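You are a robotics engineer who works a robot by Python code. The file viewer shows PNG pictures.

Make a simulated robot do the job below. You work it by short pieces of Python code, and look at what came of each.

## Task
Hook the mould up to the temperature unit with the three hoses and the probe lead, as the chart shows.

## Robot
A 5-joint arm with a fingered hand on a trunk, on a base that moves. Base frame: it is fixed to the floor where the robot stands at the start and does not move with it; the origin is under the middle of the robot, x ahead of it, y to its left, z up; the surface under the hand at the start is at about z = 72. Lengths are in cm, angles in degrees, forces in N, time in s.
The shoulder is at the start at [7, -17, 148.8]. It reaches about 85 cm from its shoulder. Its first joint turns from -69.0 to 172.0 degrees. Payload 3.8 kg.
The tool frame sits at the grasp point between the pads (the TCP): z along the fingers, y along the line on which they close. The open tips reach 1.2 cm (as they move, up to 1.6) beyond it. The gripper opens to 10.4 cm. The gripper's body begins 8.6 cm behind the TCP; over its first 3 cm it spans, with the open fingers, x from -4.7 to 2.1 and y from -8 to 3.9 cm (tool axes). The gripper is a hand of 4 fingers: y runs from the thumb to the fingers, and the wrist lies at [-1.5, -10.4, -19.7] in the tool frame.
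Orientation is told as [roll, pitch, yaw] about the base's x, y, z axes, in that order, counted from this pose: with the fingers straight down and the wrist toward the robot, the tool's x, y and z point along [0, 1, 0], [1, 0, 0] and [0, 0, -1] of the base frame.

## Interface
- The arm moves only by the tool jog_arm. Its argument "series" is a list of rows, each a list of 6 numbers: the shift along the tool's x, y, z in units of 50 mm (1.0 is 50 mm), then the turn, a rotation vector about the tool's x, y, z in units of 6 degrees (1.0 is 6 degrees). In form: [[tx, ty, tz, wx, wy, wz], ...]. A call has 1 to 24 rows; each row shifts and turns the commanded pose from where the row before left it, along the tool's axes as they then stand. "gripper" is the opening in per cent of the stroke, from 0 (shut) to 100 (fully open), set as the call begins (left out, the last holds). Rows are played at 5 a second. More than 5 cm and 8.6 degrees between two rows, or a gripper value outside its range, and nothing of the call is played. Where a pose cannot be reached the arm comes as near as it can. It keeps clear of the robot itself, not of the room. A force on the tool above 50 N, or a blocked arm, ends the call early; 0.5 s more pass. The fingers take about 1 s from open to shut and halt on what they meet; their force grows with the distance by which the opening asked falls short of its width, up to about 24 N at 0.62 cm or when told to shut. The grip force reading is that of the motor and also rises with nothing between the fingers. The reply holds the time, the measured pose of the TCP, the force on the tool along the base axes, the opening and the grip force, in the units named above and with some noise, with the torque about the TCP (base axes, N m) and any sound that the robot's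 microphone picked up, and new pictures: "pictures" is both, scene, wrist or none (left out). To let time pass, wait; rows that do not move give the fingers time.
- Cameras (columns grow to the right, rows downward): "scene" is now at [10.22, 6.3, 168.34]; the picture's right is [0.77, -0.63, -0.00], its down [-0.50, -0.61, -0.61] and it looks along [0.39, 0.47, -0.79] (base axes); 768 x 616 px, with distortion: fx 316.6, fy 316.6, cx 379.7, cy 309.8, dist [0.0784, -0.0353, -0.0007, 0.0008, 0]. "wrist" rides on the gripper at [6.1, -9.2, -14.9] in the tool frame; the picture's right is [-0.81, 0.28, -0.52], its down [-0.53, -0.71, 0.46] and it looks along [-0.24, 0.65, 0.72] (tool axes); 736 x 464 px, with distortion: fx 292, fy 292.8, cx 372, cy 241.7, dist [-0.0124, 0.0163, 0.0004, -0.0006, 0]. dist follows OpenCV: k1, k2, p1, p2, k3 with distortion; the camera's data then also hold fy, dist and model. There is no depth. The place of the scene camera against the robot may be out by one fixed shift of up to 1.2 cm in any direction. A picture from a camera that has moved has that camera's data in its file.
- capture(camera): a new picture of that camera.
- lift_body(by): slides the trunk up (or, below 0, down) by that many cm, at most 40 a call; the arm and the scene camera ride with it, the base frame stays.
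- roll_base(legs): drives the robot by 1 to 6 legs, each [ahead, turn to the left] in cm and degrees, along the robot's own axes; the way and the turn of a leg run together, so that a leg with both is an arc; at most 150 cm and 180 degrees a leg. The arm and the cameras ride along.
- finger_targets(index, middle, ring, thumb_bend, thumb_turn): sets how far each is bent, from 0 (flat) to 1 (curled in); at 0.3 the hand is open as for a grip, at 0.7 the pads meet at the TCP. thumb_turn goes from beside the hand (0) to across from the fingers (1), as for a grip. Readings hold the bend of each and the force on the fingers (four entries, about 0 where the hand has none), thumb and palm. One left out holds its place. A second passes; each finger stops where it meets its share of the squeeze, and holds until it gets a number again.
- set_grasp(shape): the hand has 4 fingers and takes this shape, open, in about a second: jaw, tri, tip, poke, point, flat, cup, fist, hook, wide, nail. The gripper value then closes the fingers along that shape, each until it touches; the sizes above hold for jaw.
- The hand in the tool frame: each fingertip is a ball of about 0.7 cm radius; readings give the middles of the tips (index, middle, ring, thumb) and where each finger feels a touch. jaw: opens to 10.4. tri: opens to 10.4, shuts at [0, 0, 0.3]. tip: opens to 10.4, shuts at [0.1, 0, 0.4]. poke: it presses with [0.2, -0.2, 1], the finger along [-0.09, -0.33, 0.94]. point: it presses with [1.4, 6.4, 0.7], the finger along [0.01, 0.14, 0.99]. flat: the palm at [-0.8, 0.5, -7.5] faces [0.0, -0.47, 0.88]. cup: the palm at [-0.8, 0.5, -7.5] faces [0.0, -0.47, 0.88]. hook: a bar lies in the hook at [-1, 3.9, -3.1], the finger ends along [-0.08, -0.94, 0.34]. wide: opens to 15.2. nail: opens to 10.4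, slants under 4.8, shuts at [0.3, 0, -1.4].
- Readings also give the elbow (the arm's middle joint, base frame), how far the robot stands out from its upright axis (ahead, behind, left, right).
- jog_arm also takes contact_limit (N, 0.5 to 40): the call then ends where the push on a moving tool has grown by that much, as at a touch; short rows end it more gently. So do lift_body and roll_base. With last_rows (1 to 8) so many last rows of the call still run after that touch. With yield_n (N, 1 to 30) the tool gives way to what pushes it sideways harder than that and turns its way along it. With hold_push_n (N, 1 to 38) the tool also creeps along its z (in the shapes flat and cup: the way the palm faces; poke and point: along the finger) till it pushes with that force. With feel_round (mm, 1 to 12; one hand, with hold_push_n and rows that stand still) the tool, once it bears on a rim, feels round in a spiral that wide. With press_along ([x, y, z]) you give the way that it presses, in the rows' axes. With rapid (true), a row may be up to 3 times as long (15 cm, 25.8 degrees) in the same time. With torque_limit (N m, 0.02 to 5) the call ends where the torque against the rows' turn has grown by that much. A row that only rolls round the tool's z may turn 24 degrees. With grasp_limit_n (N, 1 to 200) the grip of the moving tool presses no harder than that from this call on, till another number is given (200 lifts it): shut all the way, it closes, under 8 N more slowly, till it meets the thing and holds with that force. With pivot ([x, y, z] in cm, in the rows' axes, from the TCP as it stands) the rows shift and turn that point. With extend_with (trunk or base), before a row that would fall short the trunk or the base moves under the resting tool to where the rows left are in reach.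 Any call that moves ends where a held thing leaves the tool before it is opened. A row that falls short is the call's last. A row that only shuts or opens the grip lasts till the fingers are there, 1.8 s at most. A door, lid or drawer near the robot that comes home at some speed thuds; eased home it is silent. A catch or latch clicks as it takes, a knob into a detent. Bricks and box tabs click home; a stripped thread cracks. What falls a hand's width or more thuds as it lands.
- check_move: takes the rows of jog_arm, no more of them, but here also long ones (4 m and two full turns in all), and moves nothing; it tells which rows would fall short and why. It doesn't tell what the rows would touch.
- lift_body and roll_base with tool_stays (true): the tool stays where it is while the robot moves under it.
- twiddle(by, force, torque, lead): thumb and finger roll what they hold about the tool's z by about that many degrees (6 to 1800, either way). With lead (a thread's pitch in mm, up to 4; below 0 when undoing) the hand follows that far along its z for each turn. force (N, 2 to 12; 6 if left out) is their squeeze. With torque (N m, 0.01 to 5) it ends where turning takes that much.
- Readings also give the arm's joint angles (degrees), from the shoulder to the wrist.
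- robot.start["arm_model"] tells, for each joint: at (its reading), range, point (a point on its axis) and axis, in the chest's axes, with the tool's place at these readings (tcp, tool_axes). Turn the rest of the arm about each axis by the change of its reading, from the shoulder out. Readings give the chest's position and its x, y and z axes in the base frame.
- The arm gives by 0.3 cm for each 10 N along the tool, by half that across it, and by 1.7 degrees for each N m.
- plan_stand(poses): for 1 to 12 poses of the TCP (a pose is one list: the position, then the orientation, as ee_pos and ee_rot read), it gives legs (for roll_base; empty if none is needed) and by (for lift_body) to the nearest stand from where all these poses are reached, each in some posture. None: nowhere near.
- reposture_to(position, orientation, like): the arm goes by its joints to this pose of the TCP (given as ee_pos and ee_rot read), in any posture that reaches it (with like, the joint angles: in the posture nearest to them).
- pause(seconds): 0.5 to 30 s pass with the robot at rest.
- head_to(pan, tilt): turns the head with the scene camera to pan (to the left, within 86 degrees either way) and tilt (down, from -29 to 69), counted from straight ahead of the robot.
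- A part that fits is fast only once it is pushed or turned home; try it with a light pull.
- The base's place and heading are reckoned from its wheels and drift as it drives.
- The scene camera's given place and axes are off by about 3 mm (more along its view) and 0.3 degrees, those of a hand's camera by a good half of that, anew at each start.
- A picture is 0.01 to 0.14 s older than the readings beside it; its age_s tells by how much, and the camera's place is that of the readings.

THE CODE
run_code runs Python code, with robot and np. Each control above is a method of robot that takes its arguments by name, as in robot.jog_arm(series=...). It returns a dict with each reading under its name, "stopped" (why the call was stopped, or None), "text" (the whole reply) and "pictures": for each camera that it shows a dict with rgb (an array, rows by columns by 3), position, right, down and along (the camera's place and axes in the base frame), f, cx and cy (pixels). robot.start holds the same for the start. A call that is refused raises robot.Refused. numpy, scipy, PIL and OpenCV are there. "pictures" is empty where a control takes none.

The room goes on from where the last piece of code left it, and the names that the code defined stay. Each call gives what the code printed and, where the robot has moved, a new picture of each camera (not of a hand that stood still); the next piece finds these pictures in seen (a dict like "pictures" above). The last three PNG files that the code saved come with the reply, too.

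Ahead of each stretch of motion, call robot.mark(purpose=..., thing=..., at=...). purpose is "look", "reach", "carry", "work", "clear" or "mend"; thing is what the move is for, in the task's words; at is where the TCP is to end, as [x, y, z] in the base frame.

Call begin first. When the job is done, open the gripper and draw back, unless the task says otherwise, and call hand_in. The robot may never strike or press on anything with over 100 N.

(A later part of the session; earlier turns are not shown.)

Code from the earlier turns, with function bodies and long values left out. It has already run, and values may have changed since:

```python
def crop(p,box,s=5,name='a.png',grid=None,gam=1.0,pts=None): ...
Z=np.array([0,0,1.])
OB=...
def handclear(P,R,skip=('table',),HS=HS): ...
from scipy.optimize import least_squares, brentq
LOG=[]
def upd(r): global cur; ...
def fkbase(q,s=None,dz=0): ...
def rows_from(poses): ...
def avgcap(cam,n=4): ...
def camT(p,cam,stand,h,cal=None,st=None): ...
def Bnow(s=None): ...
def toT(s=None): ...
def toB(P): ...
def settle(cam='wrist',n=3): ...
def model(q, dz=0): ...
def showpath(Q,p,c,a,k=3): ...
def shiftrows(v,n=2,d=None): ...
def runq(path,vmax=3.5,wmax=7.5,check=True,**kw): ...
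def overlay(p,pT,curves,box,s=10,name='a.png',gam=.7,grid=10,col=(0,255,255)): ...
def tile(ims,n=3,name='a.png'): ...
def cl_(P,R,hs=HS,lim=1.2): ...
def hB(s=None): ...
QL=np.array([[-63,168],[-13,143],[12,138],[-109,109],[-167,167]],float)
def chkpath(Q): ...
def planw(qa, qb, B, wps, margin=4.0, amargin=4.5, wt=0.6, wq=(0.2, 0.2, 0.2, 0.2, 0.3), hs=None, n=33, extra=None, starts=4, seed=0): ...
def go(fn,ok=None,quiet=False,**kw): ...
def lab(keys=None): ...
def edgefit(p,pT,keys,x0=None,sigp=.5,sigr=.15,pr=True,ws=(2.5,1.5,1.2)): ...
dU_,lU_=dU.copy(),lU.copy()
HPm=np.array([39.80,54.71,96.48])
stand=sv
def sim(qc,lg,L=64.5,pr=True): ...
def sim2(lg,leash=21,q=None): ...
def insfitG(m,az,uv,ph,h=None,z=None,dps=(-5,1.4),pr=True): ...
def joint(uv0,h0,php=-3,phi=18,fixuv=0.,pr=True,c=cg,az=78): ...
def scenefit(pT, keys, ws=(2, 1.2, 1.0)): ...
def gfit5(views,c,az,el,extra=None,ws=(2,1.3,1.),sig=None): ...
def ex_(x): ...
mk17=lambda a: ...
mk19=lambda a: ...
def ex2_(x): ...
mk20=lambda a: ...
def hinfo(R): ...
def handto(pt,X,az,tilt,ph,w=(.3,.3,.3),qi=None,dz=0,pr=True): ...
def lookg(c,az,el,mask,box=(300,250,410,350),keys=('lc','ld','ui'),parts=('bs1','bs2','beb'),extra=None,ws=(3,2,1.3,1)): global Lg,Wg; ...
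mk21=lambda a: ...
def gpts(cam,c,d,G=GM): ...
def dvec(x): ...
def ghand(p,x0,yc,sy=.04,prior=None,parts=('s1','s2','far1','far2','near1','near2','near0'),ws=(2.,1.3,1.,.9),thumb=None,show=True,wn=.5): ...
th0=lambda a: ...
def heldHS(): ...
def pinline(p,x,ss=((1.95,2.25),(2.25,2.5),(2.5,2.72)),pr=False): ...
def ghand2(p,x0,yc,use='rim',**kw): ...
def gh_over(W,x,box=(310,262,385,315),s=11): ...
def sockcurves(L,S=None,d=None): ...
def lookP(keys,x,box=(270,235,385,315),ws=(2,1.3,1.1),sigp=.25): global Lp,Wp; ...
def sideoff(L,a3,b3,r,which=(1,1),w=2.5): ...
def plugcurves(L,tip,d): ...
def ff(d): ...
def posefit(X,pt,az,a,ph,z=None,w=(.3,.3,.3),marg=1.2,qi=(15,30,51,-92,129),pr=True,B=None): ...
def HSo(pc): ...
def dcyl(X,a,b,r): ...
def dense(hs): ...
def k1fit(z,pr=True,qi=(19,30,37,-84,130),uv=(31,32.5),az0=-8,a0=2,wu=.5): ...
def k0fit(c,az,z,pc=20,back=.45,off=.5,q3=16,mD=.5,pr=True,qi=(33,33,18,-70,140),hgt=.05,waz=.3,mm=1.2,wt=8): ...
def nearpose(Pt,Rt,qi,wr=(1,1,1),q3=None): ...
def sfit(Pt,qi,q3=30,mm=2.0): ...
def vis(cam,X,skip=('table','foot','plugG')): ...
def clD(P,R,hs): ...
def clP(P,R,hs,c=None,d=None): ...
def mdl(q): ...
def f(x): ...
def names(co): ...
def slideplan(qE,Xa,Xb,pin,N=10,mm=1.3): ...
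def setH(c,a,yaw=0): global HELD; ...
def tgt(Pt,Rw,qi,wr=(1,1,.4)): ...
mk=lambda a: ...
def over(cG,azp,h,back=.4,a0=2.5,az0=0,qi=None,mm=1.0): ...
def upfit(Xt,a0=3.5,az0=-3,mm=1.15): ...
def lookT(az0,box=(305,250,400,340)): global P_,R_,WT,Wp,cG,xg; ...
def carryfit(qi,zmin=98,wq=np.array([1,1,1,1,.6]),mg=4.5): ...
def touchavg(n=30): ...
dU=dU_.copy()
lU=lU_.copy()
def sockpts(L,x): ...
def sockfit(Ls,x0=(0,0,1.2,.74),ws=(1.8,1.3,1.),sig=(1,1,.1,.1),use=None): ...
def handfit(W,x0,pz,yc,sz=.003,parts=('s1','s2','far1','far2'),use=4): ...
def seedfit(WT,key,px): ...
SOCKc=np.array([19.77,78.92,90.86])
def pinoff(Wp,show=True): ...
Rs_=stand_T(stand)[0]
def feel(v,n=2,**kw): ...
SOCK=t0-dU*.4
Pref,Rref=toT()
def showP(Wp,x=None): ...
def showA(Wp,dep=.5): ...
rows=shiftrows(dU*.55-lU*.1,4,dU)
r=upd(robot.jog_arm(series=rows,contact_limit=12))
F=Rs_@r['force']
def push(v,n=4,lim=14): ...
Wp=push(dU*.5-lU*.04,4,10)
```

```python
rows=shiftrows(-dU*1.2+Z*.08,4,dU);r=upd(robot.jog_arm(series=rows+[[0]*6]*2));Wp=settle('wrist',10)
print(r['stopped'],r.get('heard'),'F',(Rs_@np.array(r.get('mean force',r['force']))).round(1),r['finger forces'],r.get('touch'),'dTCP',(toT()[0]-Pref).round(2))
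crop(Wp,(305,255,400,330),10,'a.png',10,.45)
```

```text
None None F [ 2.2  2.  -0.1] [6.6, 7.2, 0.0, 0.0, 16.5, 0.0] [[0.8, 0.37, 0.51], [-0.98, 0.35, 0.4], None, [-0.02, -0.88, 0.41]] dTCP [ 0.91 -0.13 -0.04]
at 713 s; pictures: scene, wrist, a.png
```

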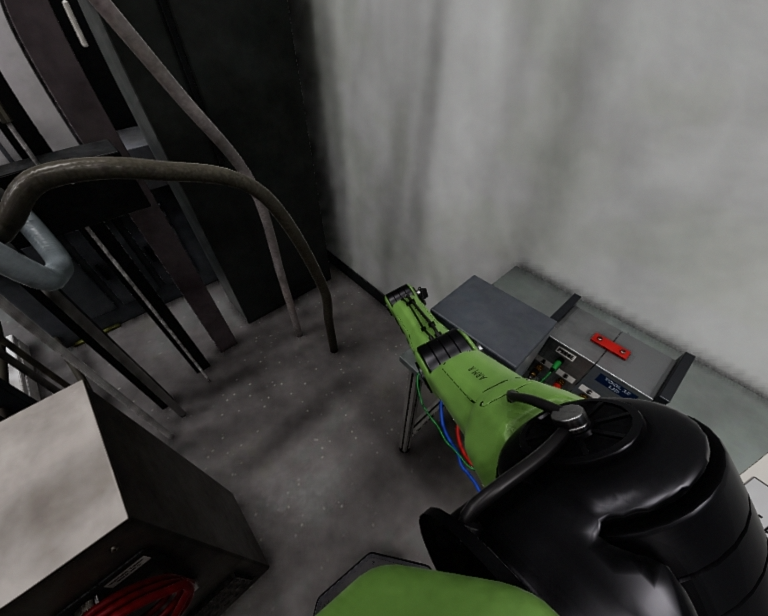

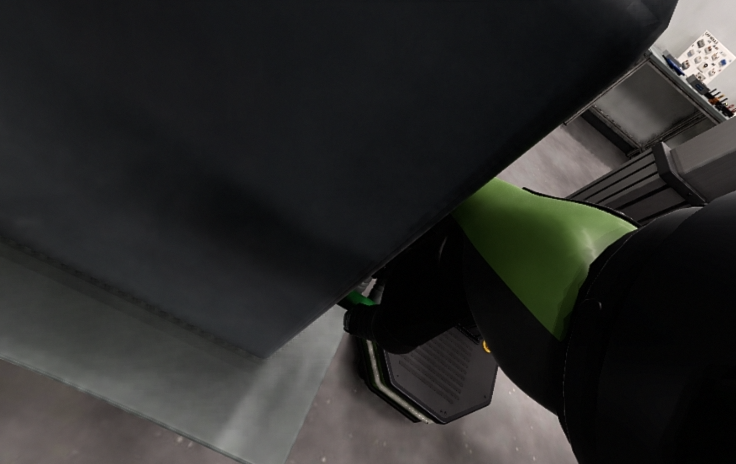

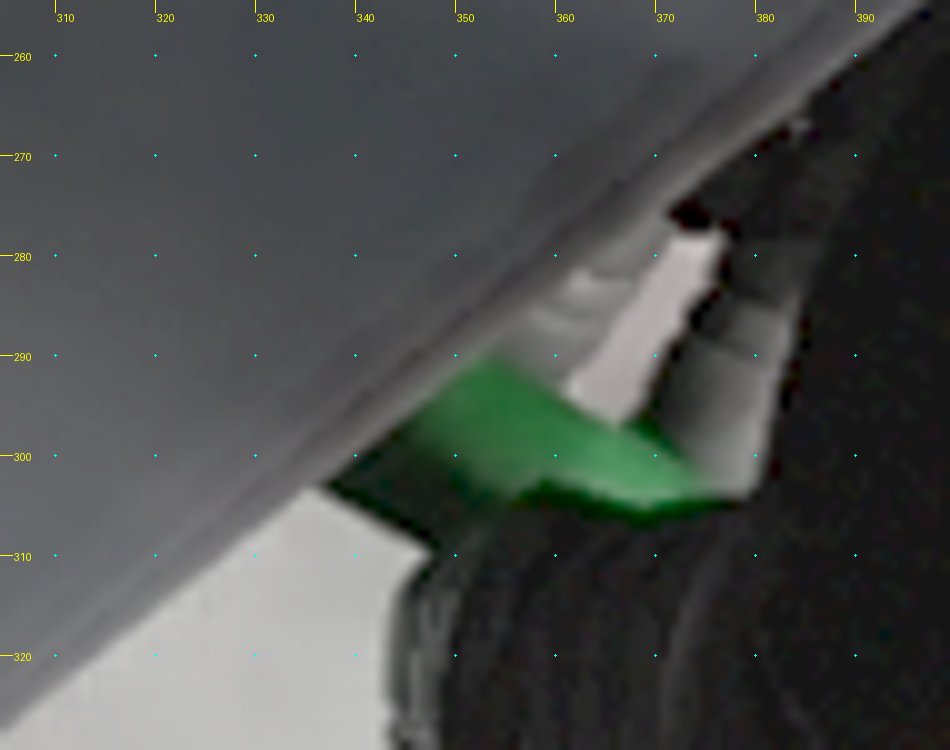

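```python
OB['plugGU']=(np.array([19.77,78.95,90.86])-dU*2.1,np.array([2.1,.55,.55]),OB['unit'][2])
B=Bnow();hs=HSo(30);Pn,Rn=toT()
qZ=least_squares(lambda q:np.r_[3*(model(q)[0]-[5,73,103]),.1*(q-np.array([0,22,100,-104,148])),3*np.clip(QL[:,0]+2-q,0,None)],np.array([0,22,100,-104,148.])).x
PZ,RZ=model(qZ);print(qZ.round(1),PZ.round(1),hinfo(RZ),cl_(PZ,RZ,HSo(100),8))
Q3,p,c_,a_=planw(cur.q,qZ,B,[Pn+[-.9,0,2.8],Pn+[-5,-.8,7]],margin=3.5,amargin=5,hs=hs,wt=.9)
showpath(Q3,p,c_,a_,2);print(chkpath(Q3))
for qq in Q3[:10]:
    Pq,Rq=model(qq);print((Rq.T@(OB['plugGU'][0]-Pq)).round(2),{k:float(v[0]) for k,v in cl_(Pq,Rq,dense(hs),3).items()},hinfo(Rq))
print([round(handclear(*model(qq),('foot',),HSo(100)),1) for qq in Q3[::2]])
```

```text
[ -12.5   22.6  124.9 -107.   147.6] [  5.   73.1 102.9] [32.8 20.6 29.9] {}
    [ 36.  22.  31. -98. 153.] [17.8 78.8 91.5] hand 1.0 arm 3.6
    [  32.   22.   42. -103.  154.] [17.6 78.7 92.7] hand 1.3 arm 4.7
    [  27.   22.   52. -107.  155.] [17.2 78.6 93.8] hand 1.9 arm 6.1
    [  23.   23.   62. -109.  155.] [16.6 78.6 94.8] hand 2.3 arm 7.8
    [  18.   23.   71. -109.  155.] [15.9 78.7 95.7] hand 2.9 arm 9.6
    [  14.   23.   80. -109.  155.] [15.1 78.7 96.6] hand 3.5 arm 11.4
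    [  10.   23.   87. -109.  154.] [14.2 78.5 97.5] hand 4.2 arm 13.1
    [   7.   23.   92. -109.  154.] [13.3 78.1 98.3] hand 5.0 arm 14.6
    [   5.   23.   97. -109.  153.] [12.3 77.7 99. ] hand 5.9 arm 15.9
    [   2.   23.  102. -109.  152.] [11.3 77.2 99.6] hand 6.7 arm 17.1
    [  -0.   23.  106. -109.  152.] [ 10.3  76.8 100.1] hand 7.6 arm 18.2
    [  -2.   23.  109. -108.  151.] [  9.3  76.3 100.7] hand 8.2 arm 18.8
    [  -4.   23.  113. -108.  150.] [  8.4  75.7 101.2] hand 8.7 arm 19.4
    [  -6.   23.  116. -108.  150.] [  7.5  75.1 101.7] hand 9.2 arm 20.0
    [  -8.   23.  119. -108.  149.] [  6.6  74.3 102.1] hand 9.7 arm 20.6
    [ -10.   23.  122. -108.  148.] [  5.7  73.7 102.5] hand 10.4 arm 21.3
    [ -12.   23.  125. -107.  148.] [  4.7  73.1 103. ] hand 11.1 arm 22.0
every row is in reach
[-0.46 -0.08  0.6 ] {'unit': 1.0, 'probeU': 0.9, 'plugGU': 1.0} [2.7 4.  4.4]
[-0.46 -0.05  1.17] {'unit': 1.1, 'probeU': 1.0, 'plugGU': 1.0} [3.1 4.9 4.5]
[-0.4  -0.04  1.77] {'unit': 1.2, 'probeU': 1.1, 'plugGU': 1.2} [3.6 5.8 4.7]
[-0.3  -0.02  2.36] {'unit': 1.4, 'probeU': 1.5, 'plugGU': 1.5} [4.2 6.7 5.2]
[-0.18  0.04  2.93] {'unit': 1.6, 'probeU': 1.9, 'plugGU': 1.8} [5.  7.7 6. ]
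[-0.05  0.18  3.46] {'unit': 1.8, 'probeU': 2.3, 'plugGU': 2.2} [5.9 8.7 7.1]
[0.08 0.41 3.95] {'unit': 2.0, 'probeU': 2.7, 'plugGU': 2.4} [7.  9.9 8.5]
[0.23 0.7  4.42] {'unit': 2.3, 'plugGU': 2.7} [ 8.1 11.  10.2]
[0.39 1.06 4.87] {'unit': 2.6, 'plugGU': 3.0} [ 9.4 12.1 11.9]
[0.57 1.45 5.33] {'unit': 2.9} [10.7 13.2 13.7]
[0.4, 0.8, 1.1, 1.5, 2.0, 2.5, 3.1, 3.6, 4.1, 4.5, 5.0, 5.6, 6.2, 6.9, 7.6, 8.2, 9.0]
at 713 s; pictures: scene, wrist
```

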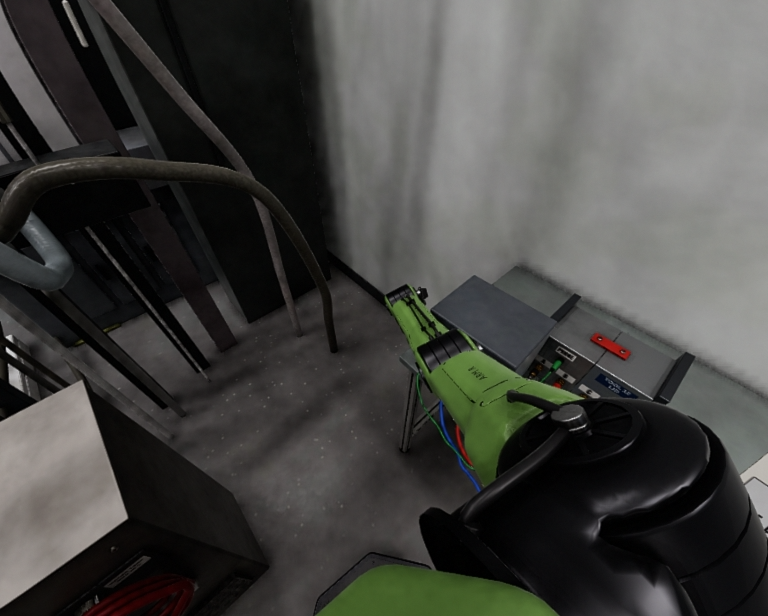

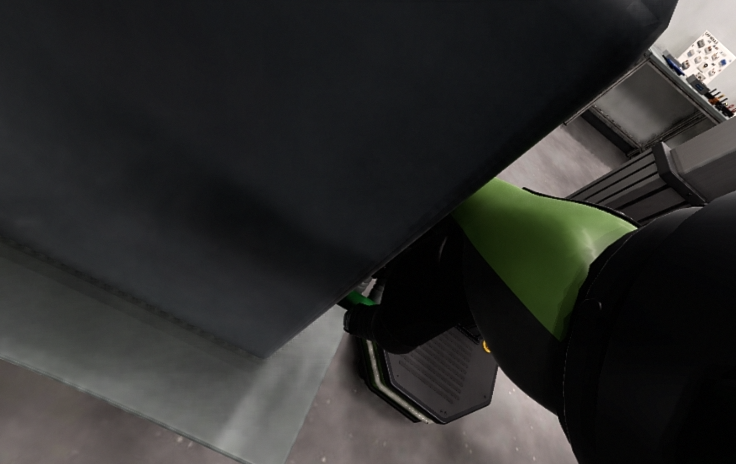

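```python
robot.mark(purpose='clear',thing='green probe plug in the unit PROBE socket',at=[float(v) for v in toB(PZ)])
rows=rows_from([fkbase(qq) for qq in [cur.q,Q3[1],Q3[2],Q3[4],Q3[6],Q3[8],Q3[10]]])
r=go('jog_arm',series=[[0]*6]*2+rows,gripper=30,contact_limit=7,quiet=True);print(r['force'],r['finger forces'],r.get('touch'),r.get('heard'),toT()[0].round(1),cur.q.round(0))
r=runq(np.vstack([cur.q,Q3[12:]]),vmax=2.5,wmax=6,gripper=100)
Wp=settle('wrist',20);S0=avgcap('scene',16)
crop(Wp,(60,150,420,400),4,'a.png',20,.6);crop(S0,(390,270,700,500),4,'b.png',20,.6)
```

```text
[0.8, -0.6, 0.0] [0.0, 0.0, 0.1, 0.0, 0.0, 0.0] None None [15.1 78.7 96.6] [  14.   23.   80. -109.  155.]
rows 7
stopped None; time_s 718.8; ee_pos [-8.74, 70.31, 102.9]; ee_rot [23.4, 26.3, -36.0]; force [0.6, -0.6, -0.5]; torque [-0.02, 0.01, 0.02]
finger_gap 9.68; gripper_force 0.1; finger forces [0.0, 0.0, 0.1, 0.1, 0.0, 0.0]
fingertips [[0.94, 5.79, 0.31], [-0.81, 5.92, 0.41], [-2.57, -0.73, -5.57], [0.04, -6.0, 0.16]]
joint angles [-12.7, 22.6, 0.0, 125.0, 0.0, -106.9, 147.9]; chest position [-38.4, 32.28, 147.5]; 
  >> joints allow a turn about the tool's z of: [0.0, 0.0]
q err [-0.234  0.046  0.142  0.113  0.342]
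at 739 s; pictures: scene, wrist, a.png, b.png
```

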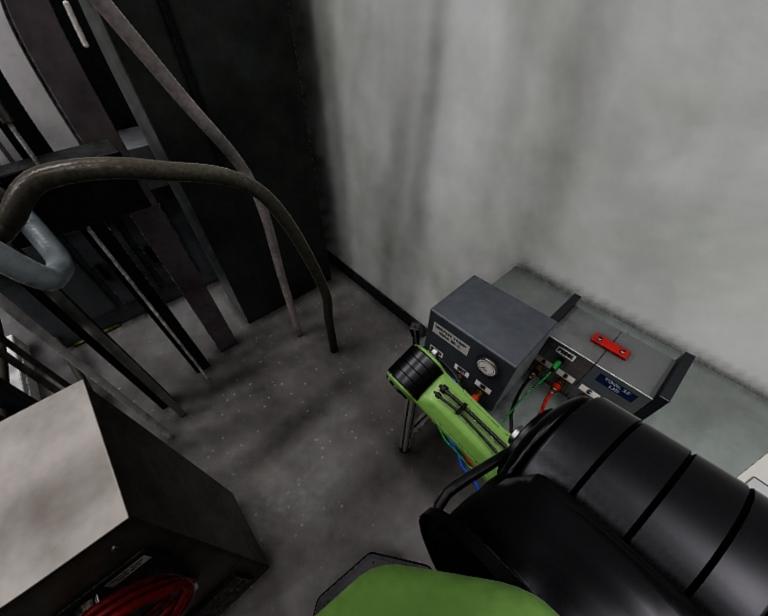

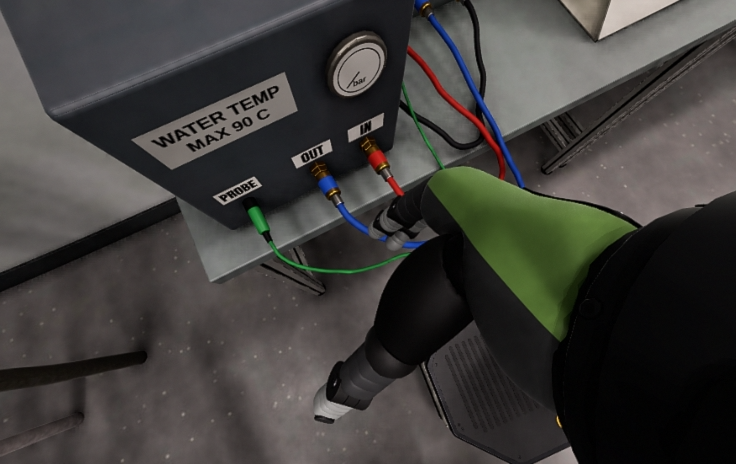

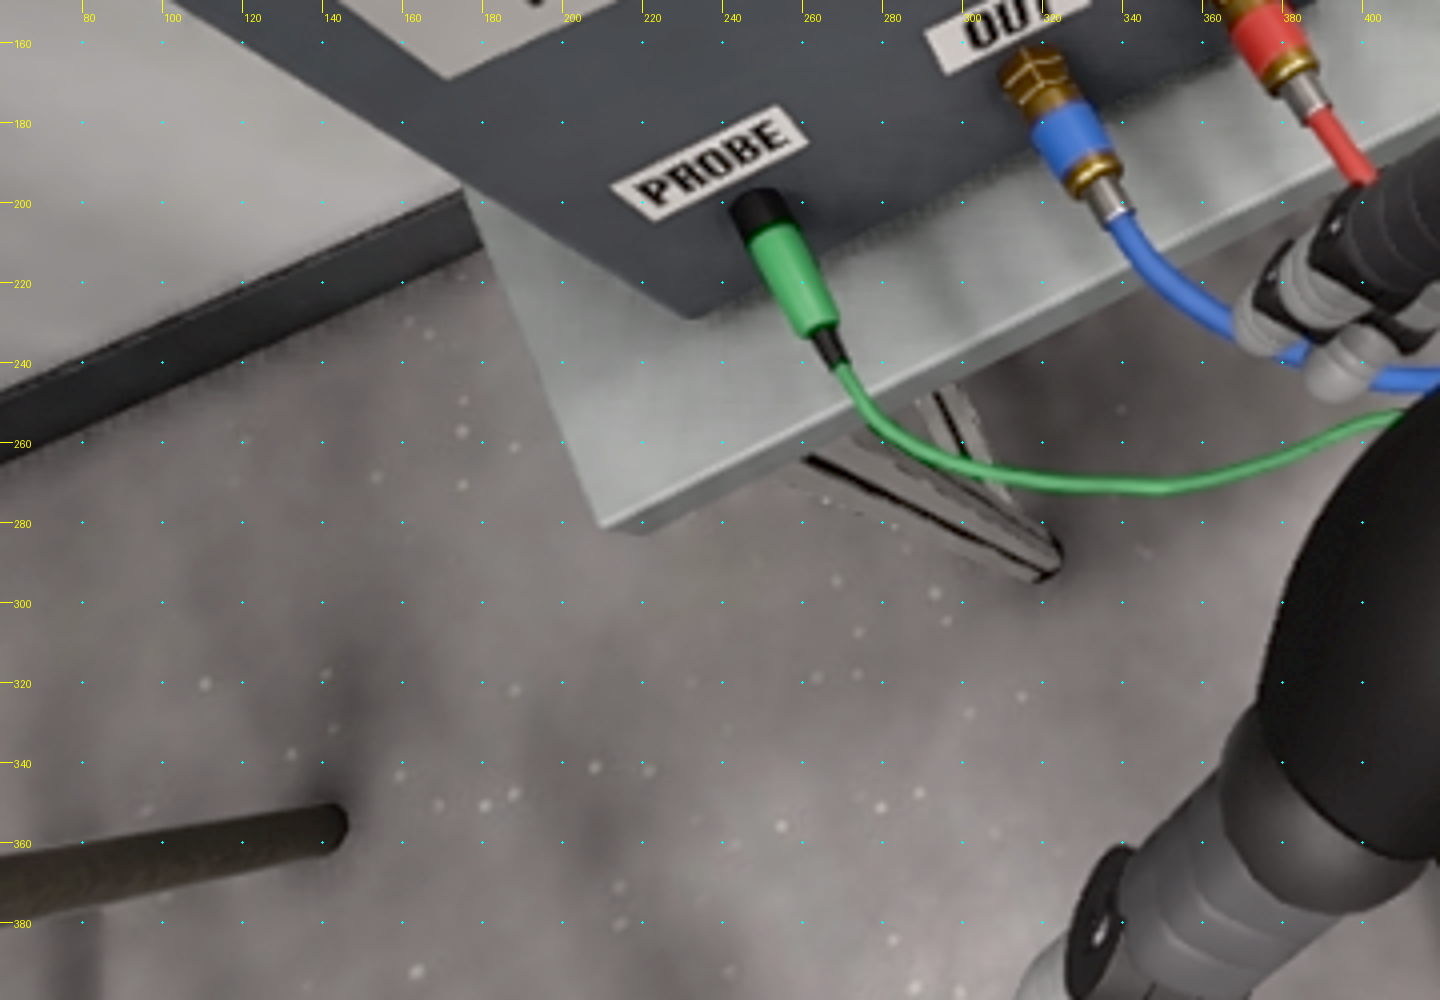

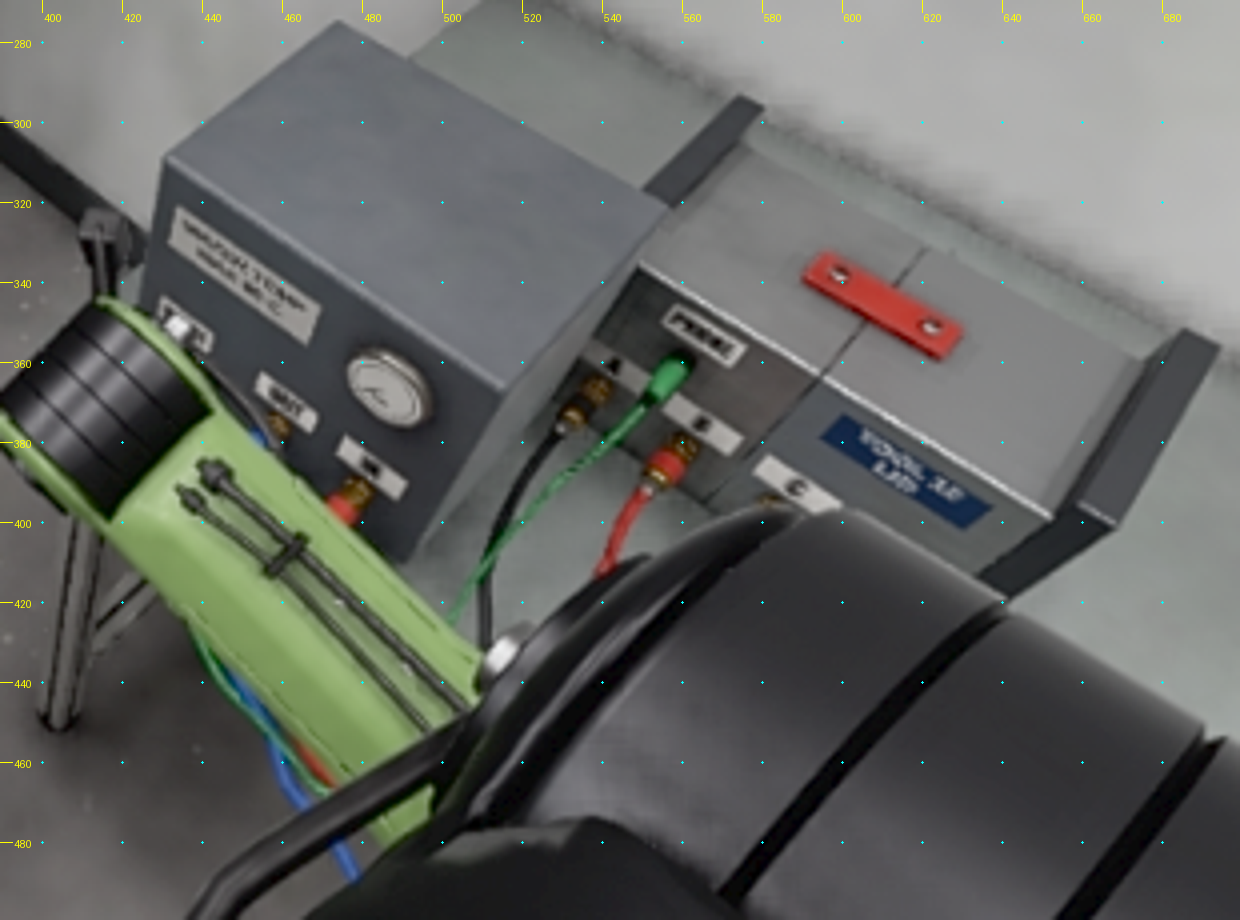

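```python
Wp=settle('wrist',12);WT=camT(Wp,'wrist',stand,hB());Lf,_=edgefit(Wp,WT,('up','uo','ui'),sigp=.6,sigr=.3,ws=(6,4,2,1.3,1.1))
i1=overlay(Lf,Lf,plugcurves(Lf,SOCKc+dU_*1.37,dU_)+lab(('up',)),np.array((210,175,290,255)),10,None,gam=.6)
S0=avgcap('scene',12);SCT=camT(S0,'scene',stand,hB())
try:
    Ls,_=edgefit(S0,SCT,('p','b'),sigp=.5,sigr=.05,ws=(3,2,1.3),pr=False)
except Exception as e: Ls=SCT;print(e)
i2=overlay(Ls,Ls,plugcurves(Ls,HPm+[1.37,0,0],np.array([1.,0,0]))+lab(('p','b')),np.array((530,340,580,390)),16,None,gam=.6)
tile([i1,i2],2,'a.png')
print([ (l.r['time_s'],l.r.get('heard')) for l in LOG if l.r.get('heard')])
print(cur.r['force'],cur.r['finger forces'],round(handclear(*toT(),('foot',),HSo(100)),1))
```

```text
edgefit [-0.23 -0.27 -0.01  0.04  0.03 -0.29 -0.1 ] med 0.08 TCP shift [-0.24 -0.26 -0.01] TCP [  4.61  72.74 103.02]
[(89.0, 'snap'), (222.0, 'snap'), (315.5, 'snap'), (407.3, 'snap'), (508.0, 'snap'), (542.4, 'snap'), (644.9, 'snap'), (711.3, 'snap')]
[0.6, -0.6, -0.5] [0.0, 0.0, 0.1, 0.1, 0.0, 0.0] 9.1
at 754 s; pictures: a.png
```

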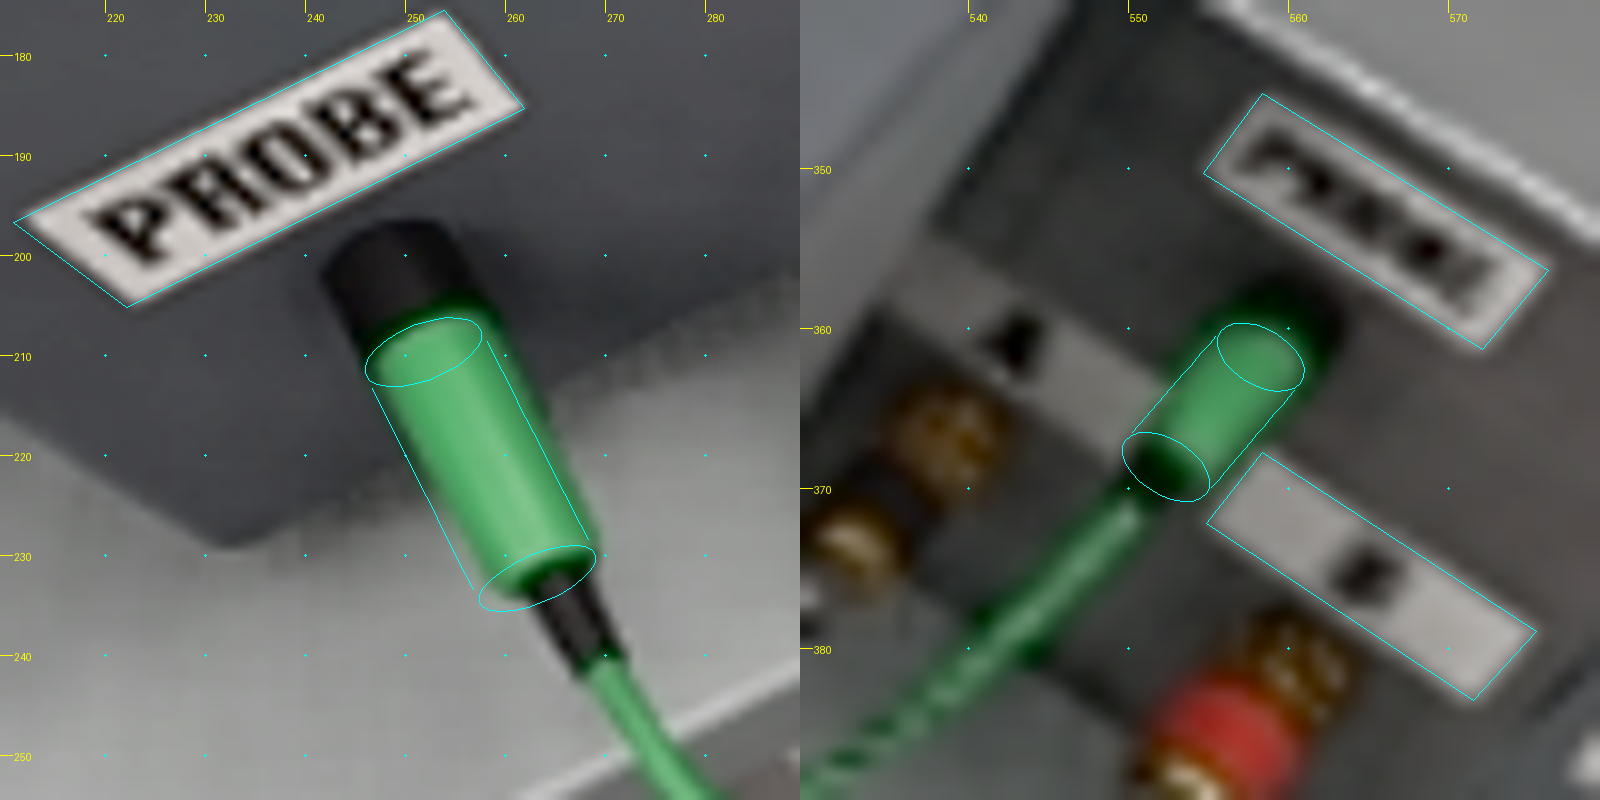

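Request:
hand_in()

```text
Handed in.
```

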